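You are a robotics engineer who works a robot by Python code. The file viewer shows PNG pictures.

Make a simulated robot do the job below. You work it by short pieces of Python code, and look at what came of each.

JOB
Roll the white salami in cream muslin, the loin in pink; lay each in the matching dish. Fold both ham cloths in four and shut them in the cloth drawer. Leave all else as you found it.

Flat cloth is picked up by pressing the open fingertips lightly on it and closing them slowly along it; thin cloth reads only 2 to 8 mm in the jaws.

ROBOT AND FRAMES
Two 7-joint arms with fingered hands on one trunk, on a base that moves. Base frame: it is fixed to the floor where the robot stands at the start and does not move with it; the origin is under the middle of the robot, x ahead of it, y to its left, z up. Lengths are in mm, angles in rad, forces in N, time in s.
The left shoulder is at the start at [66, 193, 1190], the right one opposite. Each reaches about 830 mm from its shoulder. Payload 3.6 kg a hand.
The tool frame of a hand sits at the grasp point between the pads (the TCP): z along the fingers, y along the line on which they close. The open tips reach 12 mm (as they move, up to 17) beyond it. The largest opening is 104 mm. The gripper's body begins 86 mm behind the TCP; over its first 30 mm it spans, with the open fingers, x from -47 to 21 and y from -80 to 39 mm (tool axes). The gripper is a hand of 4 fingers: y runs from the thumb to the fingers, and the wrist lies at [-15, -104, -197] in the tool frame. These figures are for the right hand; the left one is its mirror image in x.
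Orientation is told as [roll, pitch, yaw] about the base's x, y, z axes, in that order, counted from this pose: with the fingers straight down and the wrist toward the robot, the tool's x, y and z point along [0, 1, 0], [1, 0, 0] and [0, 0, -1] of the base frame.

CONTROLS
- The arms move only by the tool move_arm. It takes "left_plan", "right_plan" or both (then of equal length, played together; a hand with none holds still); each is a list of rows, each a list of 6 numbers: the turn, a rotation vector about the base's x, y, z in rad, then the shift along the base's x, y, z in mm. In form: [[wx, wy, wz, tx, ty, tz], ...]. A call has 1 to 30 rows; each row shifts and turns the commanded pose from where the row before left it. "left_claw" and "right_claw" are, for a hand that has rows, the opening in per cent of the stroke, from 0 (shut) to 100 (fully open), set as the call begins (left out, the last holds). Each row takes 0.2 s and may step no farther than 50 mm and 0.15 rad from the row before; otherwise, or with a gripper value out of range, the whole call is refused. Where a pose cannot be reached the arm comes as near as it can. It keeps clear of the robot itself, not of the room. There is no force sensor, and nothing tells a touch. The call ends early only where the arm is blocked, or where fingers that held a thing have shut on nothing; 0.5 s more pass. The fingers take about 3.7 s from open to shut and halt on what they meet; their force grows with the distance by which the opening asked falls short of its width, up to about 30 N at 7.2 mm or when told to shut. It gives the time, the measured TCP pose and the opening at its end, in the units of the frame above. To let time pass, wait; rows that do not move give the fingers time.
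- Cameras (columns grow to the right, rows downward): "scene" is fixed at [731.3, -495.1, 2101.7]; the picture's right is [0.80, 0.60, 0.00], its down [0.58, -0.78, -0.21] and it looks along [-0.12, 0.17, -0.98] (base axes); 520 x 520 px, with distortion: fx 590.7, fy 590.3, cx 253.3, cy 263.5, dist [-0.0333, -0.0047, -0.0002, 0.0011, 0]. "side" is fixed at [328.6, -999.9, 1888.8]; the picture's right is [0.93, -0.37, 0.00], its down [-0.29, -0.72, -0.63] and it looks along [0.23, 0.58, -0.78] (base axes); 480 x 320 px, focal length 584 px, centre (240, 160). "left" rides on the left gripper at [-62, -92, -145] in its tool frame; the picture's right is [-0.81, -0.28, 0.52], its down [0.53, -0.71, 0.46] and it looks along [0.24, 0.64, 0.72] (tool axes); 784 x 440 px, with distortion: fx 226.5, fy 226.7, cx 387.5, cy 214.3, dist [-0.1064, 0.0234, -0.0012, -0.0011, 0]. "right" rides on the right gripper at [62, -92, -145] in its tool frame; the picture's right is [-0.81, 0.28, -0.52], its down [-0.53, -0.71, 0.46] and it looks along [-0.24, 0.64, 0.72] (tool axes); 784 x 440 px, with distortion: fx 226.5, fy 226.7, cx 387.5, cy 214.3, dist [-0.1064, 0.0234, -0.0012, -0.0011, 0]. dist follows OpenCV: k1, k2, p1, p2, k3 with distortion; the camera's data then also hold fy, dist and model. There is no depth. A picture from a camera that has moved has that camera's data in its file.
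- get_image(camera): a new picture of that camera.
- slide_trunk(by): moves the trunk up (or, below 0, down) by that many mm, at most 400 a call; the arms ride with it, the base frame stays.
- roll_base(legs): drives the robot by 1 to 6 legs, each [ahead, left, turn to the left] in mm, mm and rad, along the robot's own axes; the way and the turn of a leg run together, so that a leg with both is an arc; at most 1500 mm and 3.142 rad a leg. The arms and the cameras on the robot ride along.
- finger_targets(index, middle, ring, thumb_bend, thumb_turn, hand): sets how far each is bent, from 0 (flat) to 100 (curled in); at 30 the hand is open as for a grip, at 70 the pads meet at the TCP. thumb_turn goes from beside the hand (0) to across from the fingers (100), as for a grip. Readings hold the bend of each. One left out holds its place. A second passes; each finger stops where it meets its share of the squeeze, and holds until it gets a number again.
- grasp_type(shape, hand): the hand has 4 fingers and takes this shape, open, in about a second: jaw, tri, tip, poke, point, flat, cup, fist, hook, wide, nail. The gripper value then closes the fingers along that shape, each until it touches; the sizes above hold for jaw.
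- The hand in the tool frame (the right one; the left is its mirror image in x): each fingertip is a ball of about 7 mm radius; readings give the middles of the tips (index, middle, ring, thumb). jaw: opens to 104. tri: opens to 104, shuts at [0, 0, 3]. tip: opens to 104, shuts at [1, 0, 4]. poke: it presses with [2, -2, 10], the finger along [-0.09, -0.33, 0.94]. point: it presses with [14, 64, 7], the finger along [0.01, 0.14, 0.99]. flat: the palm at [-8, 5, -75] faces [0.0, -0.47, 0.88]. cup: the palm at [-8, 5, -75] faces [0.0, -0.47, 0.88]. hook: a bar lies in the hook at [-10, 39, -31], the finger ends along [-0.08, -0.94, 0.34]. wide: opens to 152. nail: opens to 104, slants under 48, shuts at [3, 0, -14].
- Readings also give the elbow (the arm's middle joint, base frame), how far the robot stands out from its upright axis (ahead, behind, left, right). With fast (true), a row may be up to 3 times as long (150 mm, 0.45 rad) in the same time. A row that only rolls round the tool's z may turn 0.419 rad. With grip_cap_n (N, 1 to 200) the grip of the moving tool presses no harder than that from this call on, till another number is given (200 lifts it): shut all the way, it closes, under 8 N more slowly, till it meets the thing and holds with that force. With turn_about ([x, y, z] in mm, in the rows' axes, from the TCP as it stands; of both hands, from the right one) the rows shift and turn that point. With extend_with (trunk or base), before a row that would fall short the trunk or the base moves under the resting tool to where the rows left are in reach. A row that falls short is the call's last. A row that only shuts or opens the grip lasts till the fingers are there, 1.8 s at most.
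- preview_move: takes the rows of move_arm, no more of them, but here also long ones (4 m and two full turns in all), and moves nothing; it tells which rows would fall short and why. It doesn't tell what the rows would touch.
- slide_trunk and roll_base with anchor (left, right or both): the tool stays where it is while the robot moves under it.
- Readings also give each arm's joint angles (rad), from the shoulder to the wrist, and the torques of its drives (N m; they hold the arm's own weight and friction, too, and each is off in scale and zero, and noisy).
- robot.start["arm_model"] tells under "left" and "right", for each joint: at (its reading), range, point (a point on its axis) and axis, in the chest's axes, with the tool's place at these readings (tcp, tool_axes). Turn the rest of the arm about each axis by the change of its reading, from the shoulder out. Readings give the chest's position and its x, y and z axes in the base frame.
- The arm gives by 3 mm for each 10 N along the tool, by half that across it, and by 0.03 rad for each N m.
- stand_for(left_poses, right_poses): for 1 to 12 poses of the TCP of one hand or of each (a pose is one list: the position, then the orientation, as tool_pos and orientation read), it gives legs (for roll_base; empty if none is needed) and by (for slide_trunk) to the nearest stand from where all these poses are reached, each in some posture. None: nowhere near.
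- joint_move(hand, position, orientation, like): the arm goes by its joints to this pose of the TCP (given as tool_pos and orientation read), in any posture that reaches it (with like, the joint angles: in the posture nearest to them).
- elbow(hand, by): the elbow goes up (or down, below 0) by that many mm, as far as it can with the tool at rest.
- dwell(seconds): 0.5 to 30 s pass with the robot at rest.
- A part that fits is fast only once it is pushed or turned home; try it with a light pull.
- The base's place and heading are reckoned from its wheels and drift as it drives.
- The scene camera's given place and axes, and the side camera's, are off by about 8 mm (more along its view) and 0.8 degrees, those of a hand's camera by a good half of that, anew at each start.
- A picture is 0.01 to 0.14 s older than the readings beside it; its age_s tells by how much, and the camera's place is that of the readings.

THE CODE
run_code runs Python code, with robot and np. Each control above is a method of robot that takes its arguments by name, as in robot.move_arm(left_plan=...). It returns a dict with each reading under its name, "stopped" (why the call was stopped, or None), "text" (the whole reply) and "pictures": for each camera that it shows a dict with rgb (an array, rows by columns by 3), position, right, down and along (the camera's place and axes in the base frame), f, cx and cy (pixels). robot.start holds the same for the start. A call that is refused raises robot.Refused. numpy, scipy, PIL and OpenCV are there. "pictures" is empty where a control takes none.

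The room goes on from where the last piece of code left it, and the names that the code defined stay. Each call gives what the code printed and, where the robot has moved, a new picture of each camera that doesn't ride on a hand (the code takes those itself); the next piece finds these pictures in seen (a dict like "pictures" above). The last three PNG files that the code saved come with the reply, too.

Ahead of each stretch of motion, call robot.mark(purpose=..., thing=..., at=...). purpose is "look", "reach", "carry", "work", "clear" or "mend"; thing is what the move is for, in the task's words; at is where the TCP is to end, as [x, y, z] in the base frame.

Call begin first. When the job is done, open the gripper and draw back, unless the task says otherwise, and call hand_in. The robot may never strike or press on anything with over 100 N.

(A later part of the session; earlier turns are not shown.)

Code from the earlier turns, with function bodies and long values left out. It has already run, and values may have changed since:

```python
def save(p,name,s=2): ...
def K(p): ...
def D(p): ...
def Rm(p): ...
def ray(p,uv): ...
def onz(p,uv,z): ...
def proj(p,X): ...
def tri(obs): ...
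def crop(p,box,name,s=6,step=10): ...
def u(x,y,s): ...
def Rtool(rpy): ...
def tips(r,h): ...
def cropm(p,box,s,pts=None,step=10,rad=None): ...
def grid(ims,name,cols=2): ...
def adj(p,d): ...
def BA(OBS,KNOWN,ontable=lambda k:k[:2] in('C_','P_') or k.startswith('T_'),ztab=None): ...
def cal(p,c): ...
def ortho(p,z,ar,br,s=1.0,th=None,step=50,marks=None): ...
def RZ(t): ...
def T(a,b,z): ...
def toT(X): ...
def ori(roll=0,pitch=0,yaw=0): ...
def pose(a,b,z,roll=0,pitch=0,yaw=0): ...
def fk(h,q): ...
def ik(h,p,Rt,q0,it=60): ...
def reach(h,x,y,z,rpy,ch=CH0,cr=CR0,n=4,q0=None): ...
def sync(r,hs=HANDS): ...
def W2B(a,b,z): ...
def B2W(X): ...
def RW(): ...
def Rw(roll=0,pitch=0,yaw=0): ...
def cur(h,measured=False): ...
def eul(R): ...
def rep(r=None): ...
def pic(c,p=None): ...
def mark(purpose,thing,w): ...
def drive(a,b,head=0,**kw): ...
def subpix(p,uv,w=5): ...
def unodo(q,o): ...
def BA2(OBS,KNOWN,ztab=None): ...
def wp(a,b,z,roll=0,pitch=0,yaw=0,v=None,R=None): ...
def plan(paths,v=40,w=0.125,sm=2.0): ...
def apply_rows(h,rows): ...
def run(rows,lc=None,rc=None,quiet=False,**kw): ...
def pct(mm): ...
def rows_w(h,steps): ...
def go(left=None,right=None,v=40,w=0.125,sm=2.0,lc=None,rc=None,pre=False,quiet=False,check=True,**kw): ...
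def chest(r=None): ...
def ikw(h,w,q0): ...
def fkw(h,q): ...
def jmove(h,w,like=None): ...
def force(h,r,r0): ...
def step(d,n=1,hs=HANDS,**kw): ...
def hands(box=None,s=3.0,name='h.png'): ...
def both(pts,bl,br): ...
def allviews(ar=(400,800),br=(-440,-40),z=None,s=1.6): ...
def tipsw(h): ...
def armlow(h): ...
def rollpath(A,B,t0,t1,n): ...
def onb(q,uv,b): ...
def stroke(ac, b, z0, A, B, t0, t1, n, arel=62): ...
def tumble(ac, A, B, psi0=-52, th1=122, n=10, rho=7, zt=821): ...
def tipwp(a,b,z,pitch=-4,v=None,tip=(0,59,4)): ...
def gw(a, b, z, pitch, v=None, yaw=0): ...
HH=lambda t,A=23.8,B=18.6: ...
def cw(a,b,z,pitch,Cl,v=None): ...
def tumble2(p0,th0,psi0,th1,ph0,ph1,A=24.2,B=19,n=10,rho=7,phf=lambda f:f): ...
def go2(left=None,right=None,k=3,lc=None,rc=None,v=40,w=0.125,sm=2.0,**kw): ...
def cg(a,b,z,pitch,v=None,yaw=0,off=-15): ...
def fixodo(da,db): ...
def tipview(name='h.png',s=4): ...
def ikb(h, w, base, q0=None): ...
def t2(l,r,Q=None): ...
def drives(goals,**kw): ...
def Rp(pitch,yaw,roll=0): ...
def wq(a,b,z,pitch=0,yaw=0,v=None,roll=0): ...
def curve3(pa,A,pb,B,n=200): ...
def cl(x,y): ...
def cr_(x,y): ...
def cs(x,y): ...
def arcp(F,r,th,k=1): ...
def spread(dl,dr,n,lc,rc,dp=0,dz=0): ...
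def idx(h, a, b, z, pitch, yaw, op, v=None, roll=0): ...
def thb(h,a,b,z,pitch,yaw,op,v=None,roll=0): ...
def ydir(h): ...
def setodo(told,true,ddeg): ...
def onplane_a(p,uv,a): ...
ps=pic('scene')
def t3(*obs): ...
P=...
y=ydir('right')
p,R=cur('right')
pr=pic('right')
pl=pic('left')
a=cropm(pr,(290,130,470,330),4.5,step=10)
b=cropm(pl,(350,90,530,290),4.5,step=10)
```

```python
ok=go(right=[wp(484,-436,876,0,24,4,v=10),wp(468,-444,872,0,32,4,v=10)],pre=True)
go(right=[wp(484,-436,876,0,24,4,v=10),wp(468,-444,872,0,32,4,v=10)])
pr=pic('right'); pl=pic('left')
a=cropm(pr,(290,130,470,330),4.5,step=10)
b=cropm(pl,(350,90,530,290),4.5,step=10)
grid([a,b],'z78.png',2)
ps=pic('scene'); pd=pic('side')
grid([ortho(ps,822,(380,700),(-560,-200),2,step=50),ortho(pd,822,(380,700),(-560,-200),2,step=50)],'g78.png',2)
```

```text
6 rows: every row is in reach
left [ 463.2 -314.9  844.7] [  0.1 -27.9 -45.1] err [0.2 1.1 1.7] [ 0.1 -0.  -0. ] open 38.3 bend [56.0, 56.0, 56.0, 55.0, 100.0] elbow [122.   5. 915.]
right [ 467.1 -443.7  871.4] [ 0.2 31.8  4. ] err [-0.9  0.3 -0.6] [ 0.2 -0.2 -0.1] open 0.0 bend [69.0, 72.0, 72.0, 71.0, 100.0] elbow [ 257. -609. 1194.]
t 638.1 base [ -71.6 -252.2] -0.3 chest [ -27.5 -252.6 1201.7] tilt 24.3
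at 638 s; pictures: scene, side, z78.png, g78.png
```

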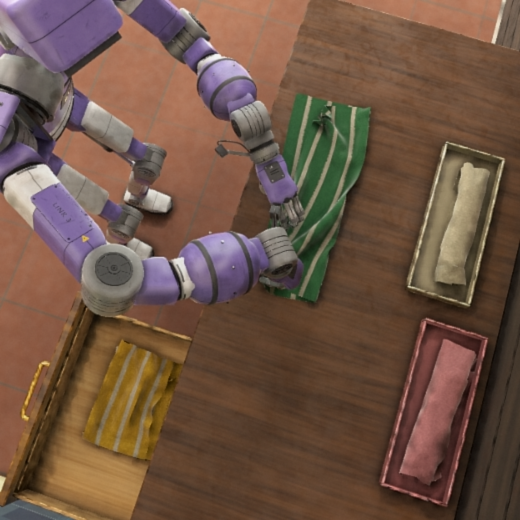

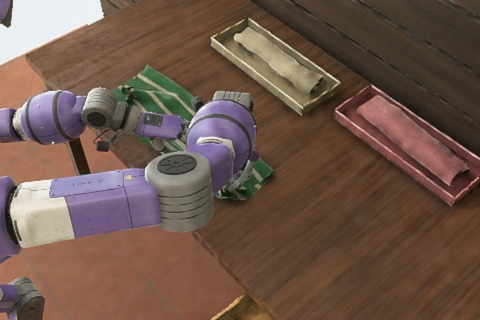

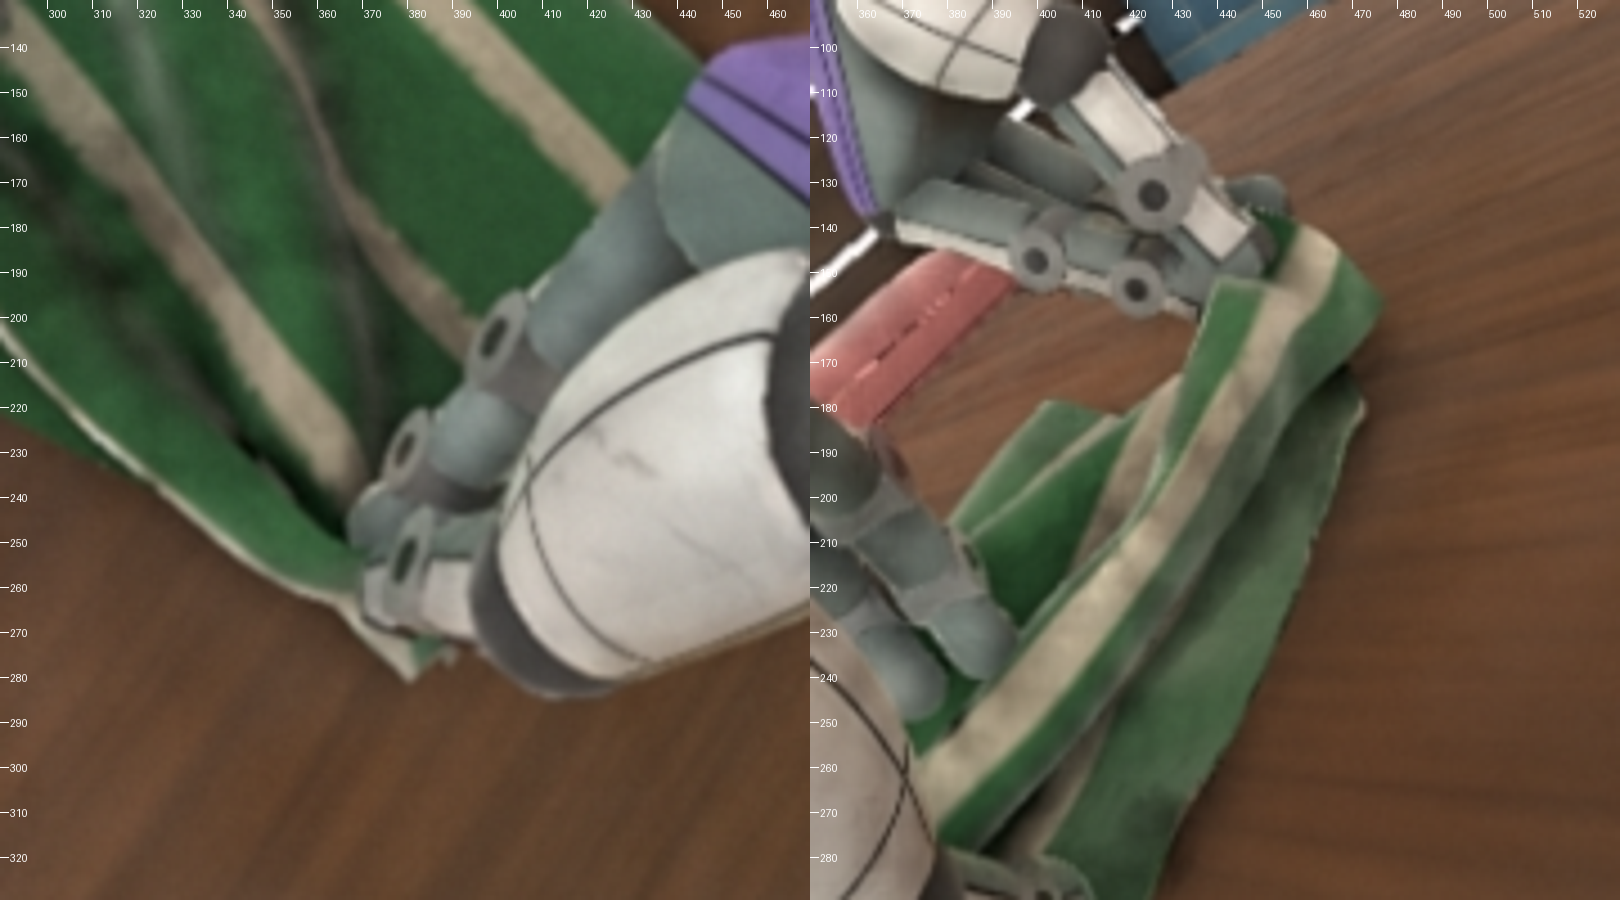

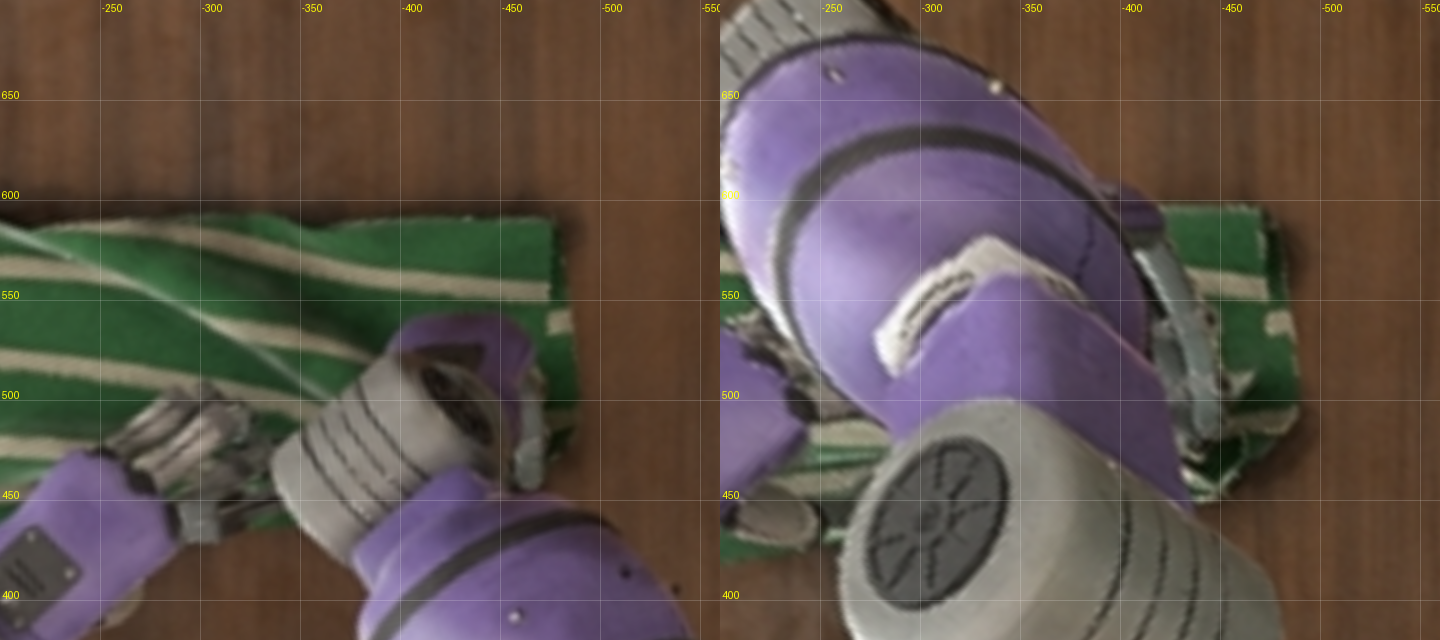

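```python
go(right=[wp(469,-451,853,0,32,4,v=8),wp(488,-457,843,0,25,4,v=8),wp(506,-460,841,0,20,4,v=8)])
pr=pic('right'); pl=pic('left')
a=cropm(pr,(270,130,470,330),4.5,step=10)
b=cropm(pl,(350,110,530,310),4.5,step=10)
grid([a,b],'z79.png',2)
ps=pic('scene'); pd=pic('side')
grid([ortho(ps,822,(380,700),(-560,-200),2,step=50),ortho(pd,822,(380,700),(-560,-200),2,step=50)],'g79.png',2)
```

```text
left [ 463.2 -314.9  844.7] [  0.1 -27.9 -45.1] err [0.2 1.1 1.7] [ 0.1 -0.  -0. ] open 38.1 bend [56.0, 56.0, 56.0, 55.0, 100.0] elbow [122.   5. 915.]
right [ 505.1 -460.2  840.3] [ 0.2 20.1  4.2] err [-0.9 -0.2 -0.7] [0.2 0.1 0.1] open 0.0 bend [69.0, 72.0, 72.0, 71.0, 100.0] elbow [ 252. -617. 1180.]
t 640.6 base [ -71.6 -252.2] -0.3 chest [ -27.5 -252.6 1201.6] tilt 24.3
at 641 s; pictures: scene, side, z79.png, g79.png
```

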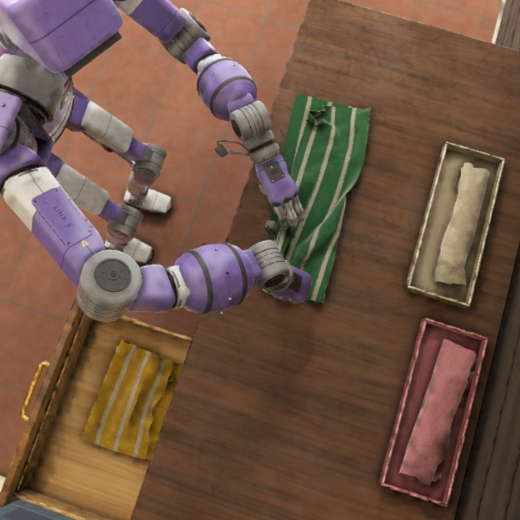

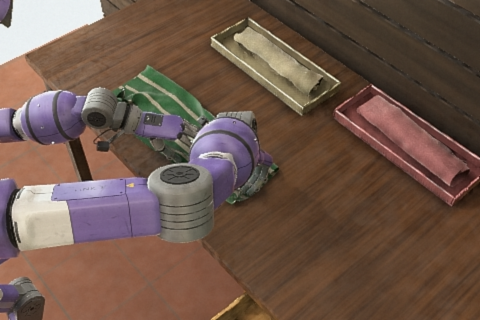

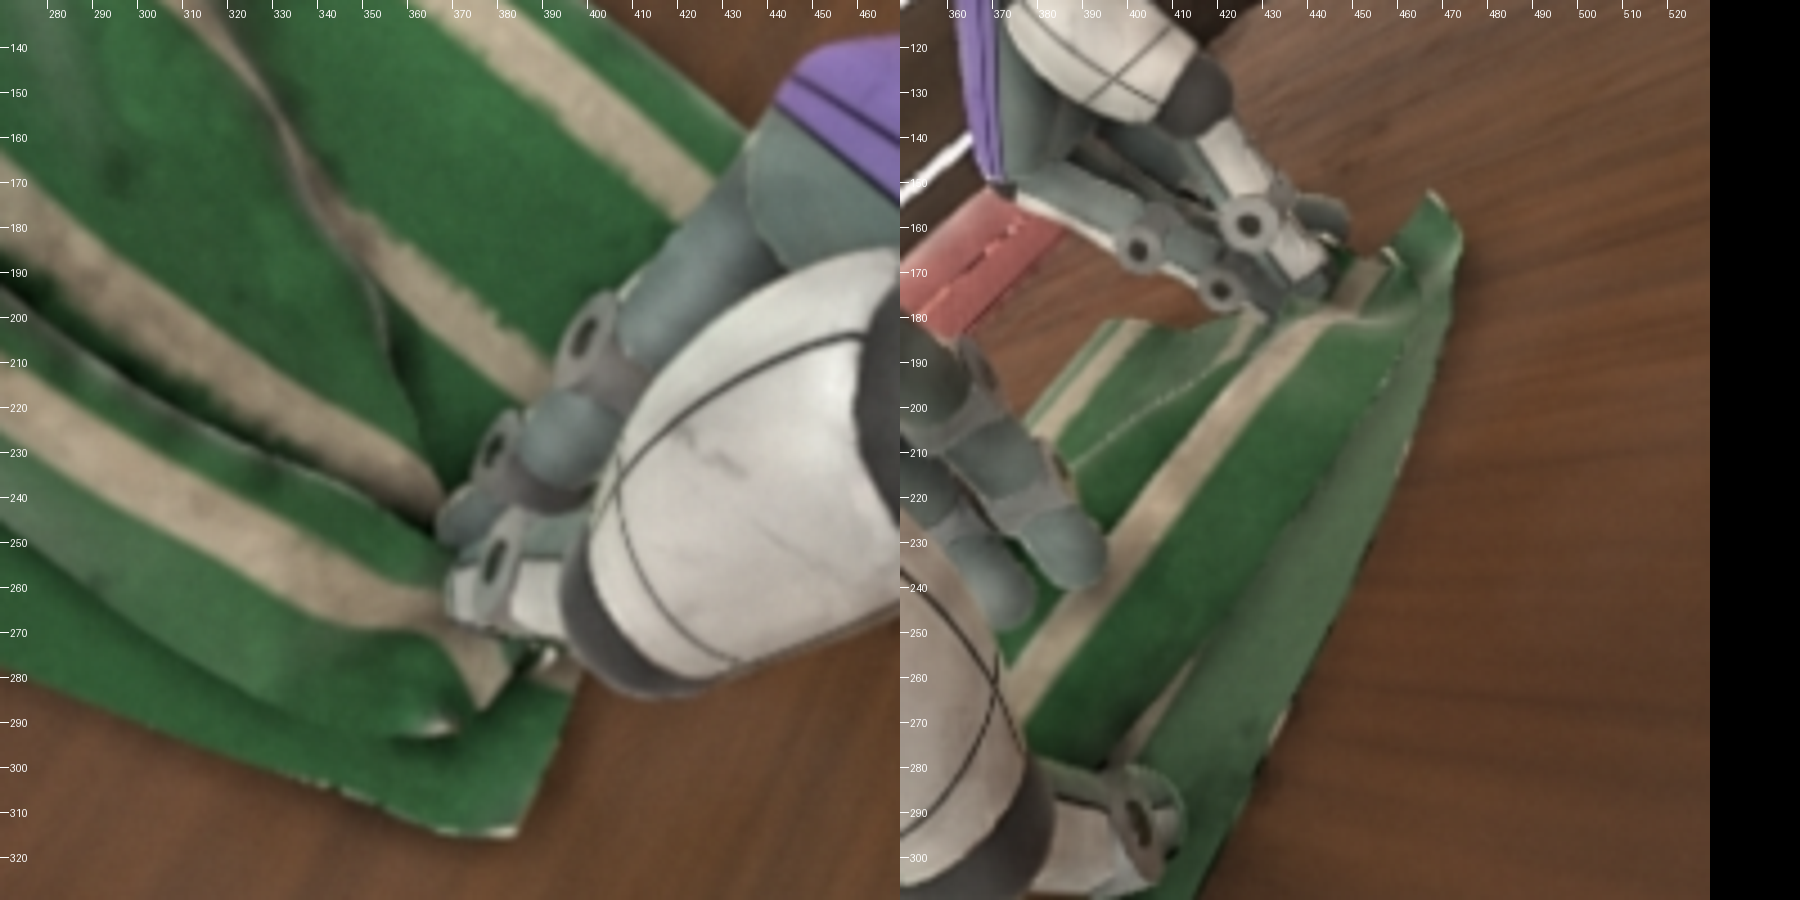

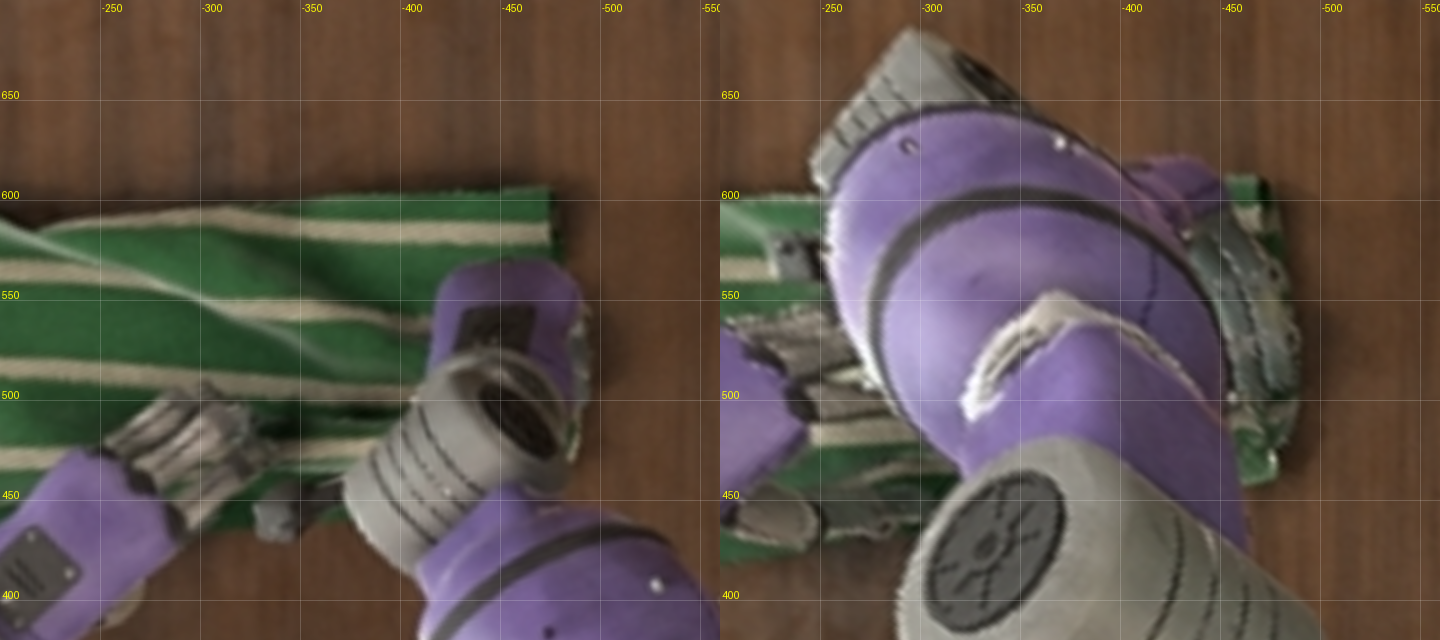

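```python
mark('clear','green ham cloth',(490,-470,890))
go(right=[wp(506,-460,840,0,4,4,v=6)],rc=36,w=0.06,quiet=True)
go(right=[wp(503,-462,862,0,0,6,v=15),wp(470,-470,895,0,-12,10,v=25)])
pr=pic('right'); pl=pic('left')
a=cropm(pr,(200,60,470,330),3.3,step=10)
b=cropm(pl,(350,110,530,310),4.5,step=10)
grid([a,b],'z80.png',2)
ps=pic('scene'); pd=pic('side')
grid([ortho(ps,822,(330,700),(-560,100),2,step=50),ortho(pd,822,(330,700),(-560,100),2,step=50)],'g80.png',1)
```

```text
left [ 463.3 -314.8  844.2] [  0.1 -27.9 -45.2] err [0.2 1.2 1.2] [ 0.1 -0.  -0.1] open 39.2 bend [56.0, 56.0, 56.0, 54.0, 100.0] elbow [122.   5. 915.]
right [ 469.  -470.8  894.2] [ -0.1 -12.3  10.1] err [-1.  -0.8 -0.8] [-0.1 -0.3  0.1] open 38.3 bend [55.0, 56.0, 56.0, 54.0, 100.0] elbow [ 155. -710. 1180.]
t 643.9 base [ -71.6 -252.2] -0.3 chest [ -27.4 -252.6 1201.6] tilt 24.3
at 644 s; pictures: scene, side, z80.png, g80.png
```

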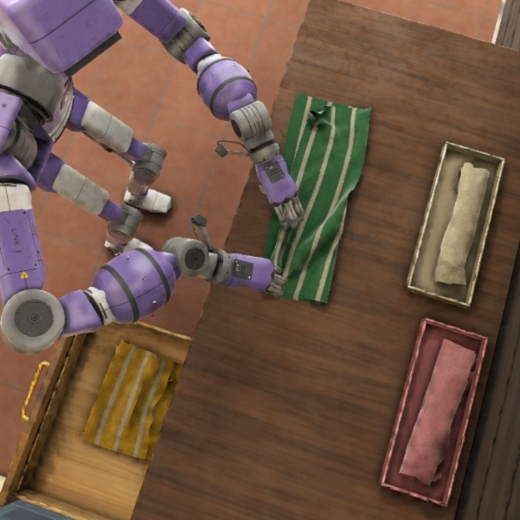

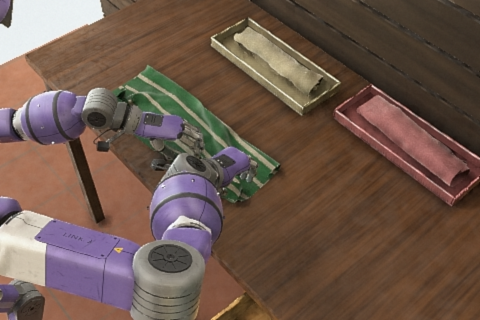

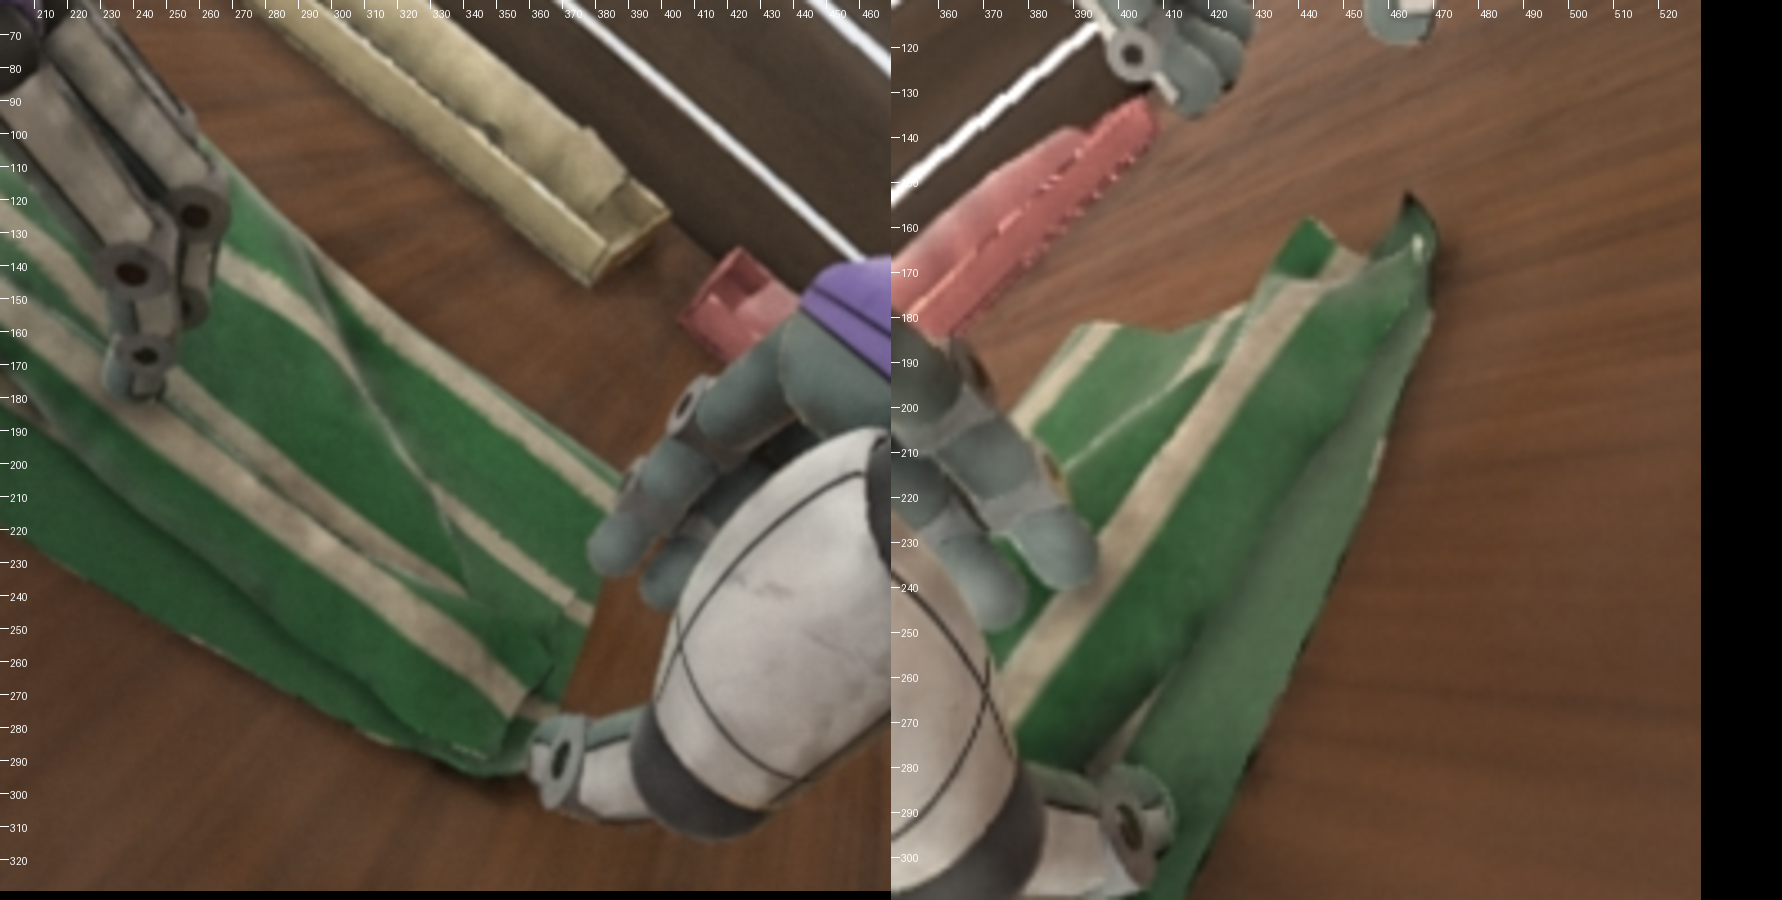

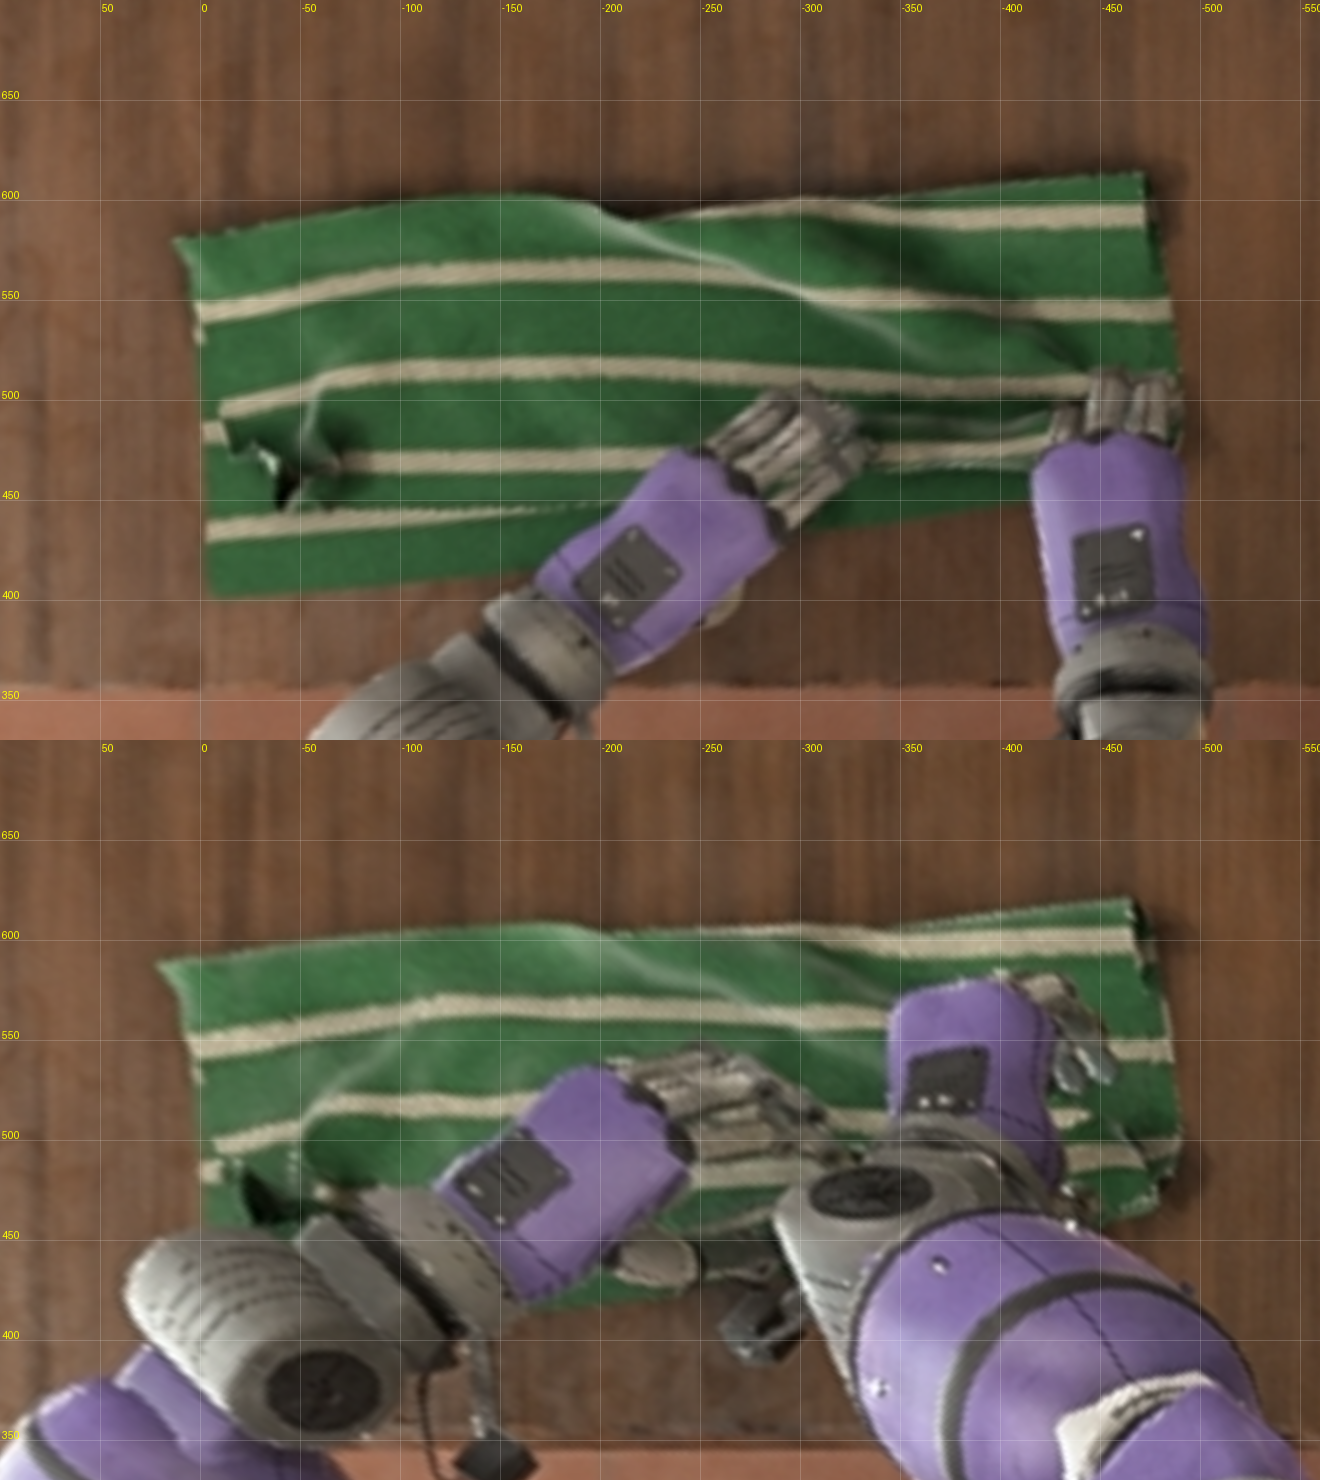

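```python
for uv in [(395,278),(410,260),(418,248),(435,220),(450,198),(465,176)]:
    print(uv,np.round(toT(onz(pl,uv,825)),0))
for uv in [(210,182),(240,208),(280,242),(310,263),(335,285)]:
    print('r',uv,np.round(toT(onz(pr,uv,825)),0))
def sc(a,b): 
    return proj(ps,T(a,b,822))
a=cropm(ps,(290,85,360,155),11,step=10)
b=cropm(pd,(105,65,165,125),13,step=10)
grid([a,b],'z81.png',2)
save(pl,'l81.png',2); save(pr,'r81.png',2)
```

```text
(395, 278) [ 465. -309.  825.]
(410, 260) [ 462. -328.  825.]
(418, 248) [ 462. -342.  825.]
(435, 220) [ 464. -378.  825.]
(450, 198) [ 464. -410.  825.]
(465, 176) [ 463. -448.  825.]
r (210, 182) [ 469. -315.  825.]
r (240, 208) [ 469. -351.  825.]
r (280, 242) [ 468. -398.  825.]
r (310, 263) [ 470. -431.  825.]
r (335, 285) [ 468. -461.  825.]
at 644 s; pictures: z81.png, l81.png, r81.png
```

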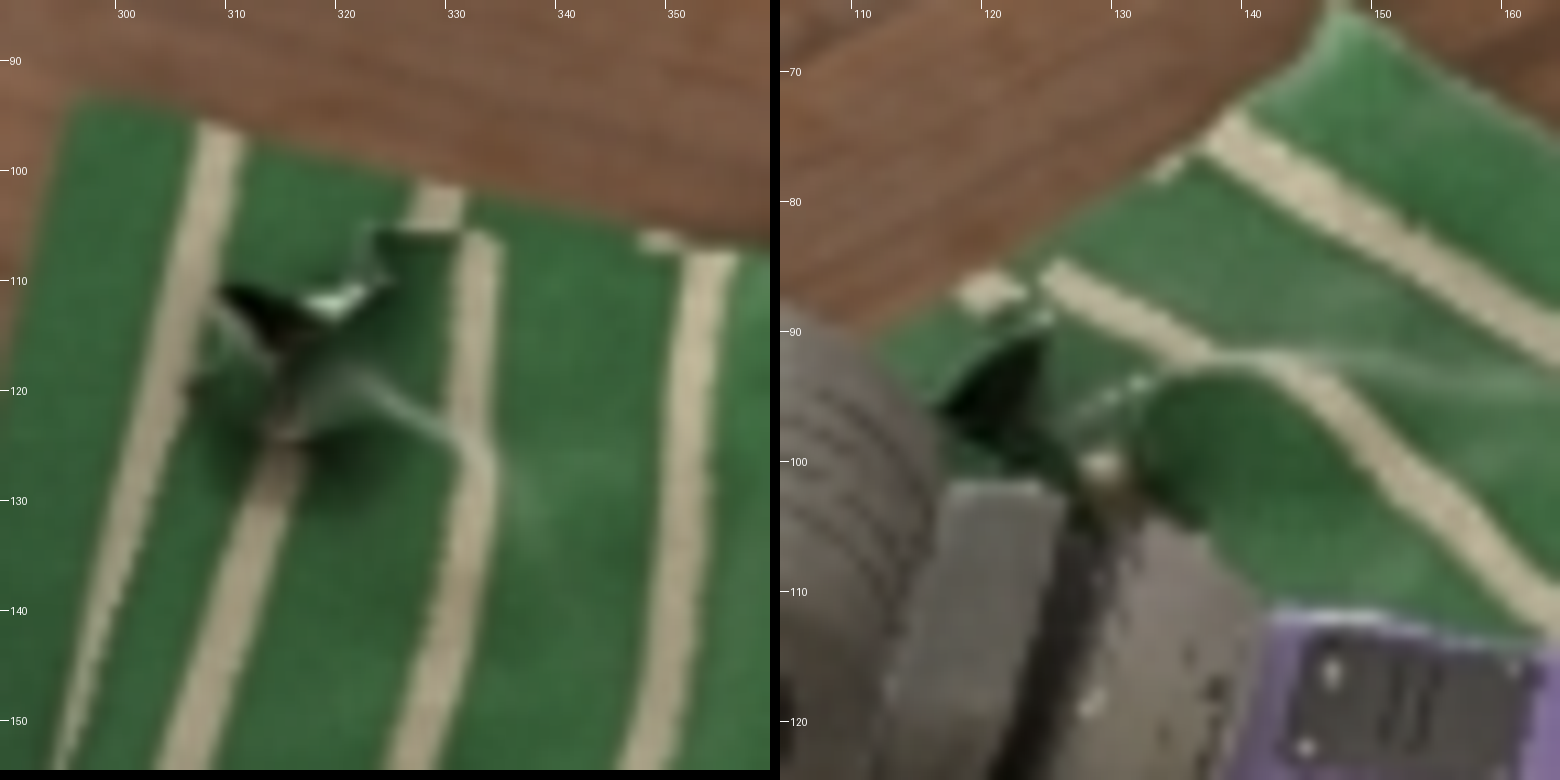

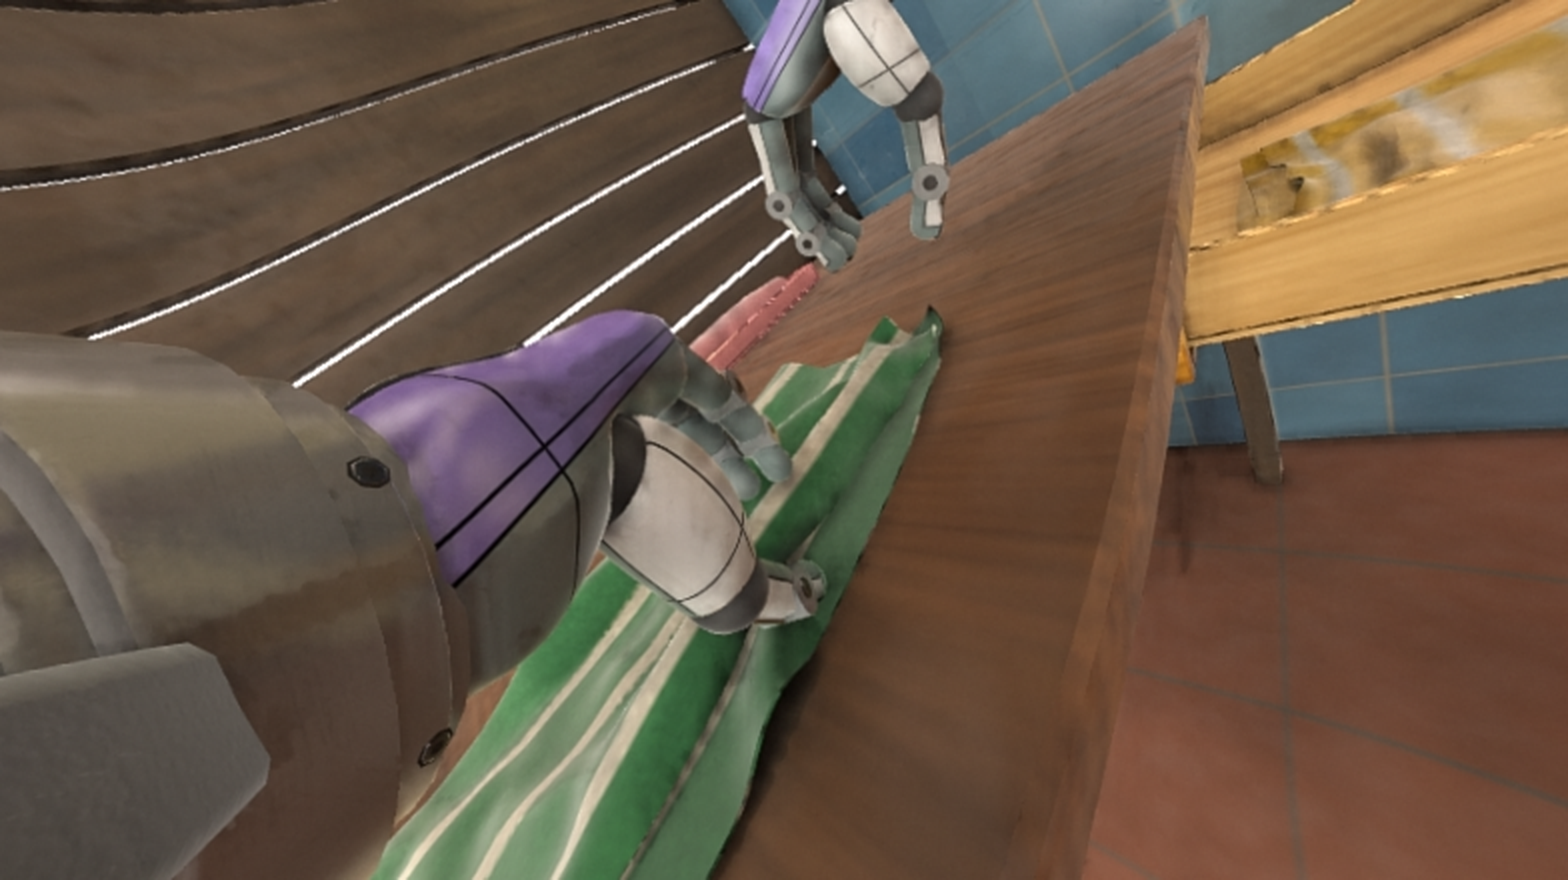

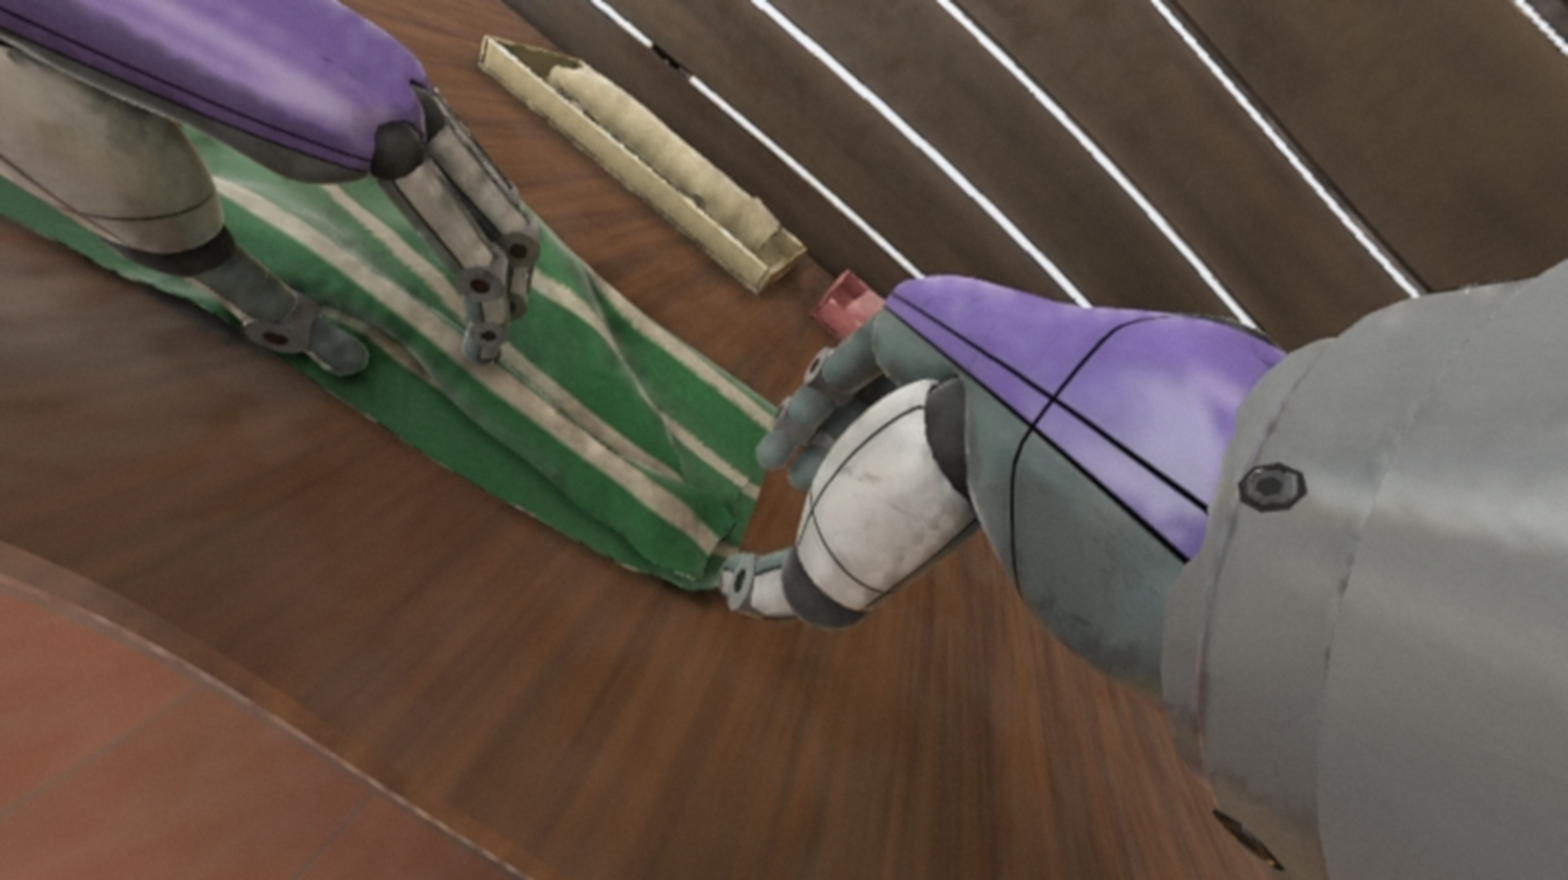

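```python
mark('reach','green ham cloth (crumpled left corner)',(470,-30,905))
L=[thb('left',447,-297,860,-26,-45,39,v=20), wp(462,-230,900,0,-18,-45), wp(465,-15,905,0,-5,-42)]
Rr=[wp(468,-465,896,0,-12,10), wp(462,-420,896,0,-16,15), thb('right',436,-200,862,-28,25,38)]
go(left=L,right=Rr,v=45)
pr=pic('right'); pl=pic('left'); ps=pic('scene'); pd=pic('side')
c=proj(pl,T(470,-45,835))[0]; d=proj(pr,T(470,-45,835))[0]; print(c,d)
a=cropm(pl,(int(c[0])-70,int(c[1])-70,int(c[0])+70,int(c[1])+70),6,step=10)
b=cropm(pr,(int(d[0])-60,max(0,int(d[1])-60),int(d[0])+60,max(0,int(d[1])-60)+120),7,step=10)
grid([a,b],'z82.png',2)
grid([ortho(ps,822,(330,700),(-560,100),2,step=50),ortho(pd,822,(330,700),(-560,100),2,step=50)],'g82.png',1)
```

```text
left [464.5 -13.4 904.2] [ -0.1  -5.2 -41.9] err [-0.5  1.6 -0.8] [-0.2 -0.1  0.1] open 37.0 bend [56.0, 56.0, 56.0, 57.0, 100.0] elbow [ 118.  166. 1017.]
right [ 455.4 -191.   875.9] [ -0.  -27.9  24.9] err [-0.7 -0.4 -1.3] [-0.   0.1 -0.1] open 38.3 bend [55.0, 56.0, 56.0, 54.0, 100.0] elbow [ 268. -555. 1096.]
t 646.5 base [ -71.6 -252.2] -0.3 chest [ -27.  -252.5 1201.2] tilt 24.4
[431.9 254.1] [260.3 175.2]
at 647 s; pictures: scene, side, z82.png, g82.png
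```

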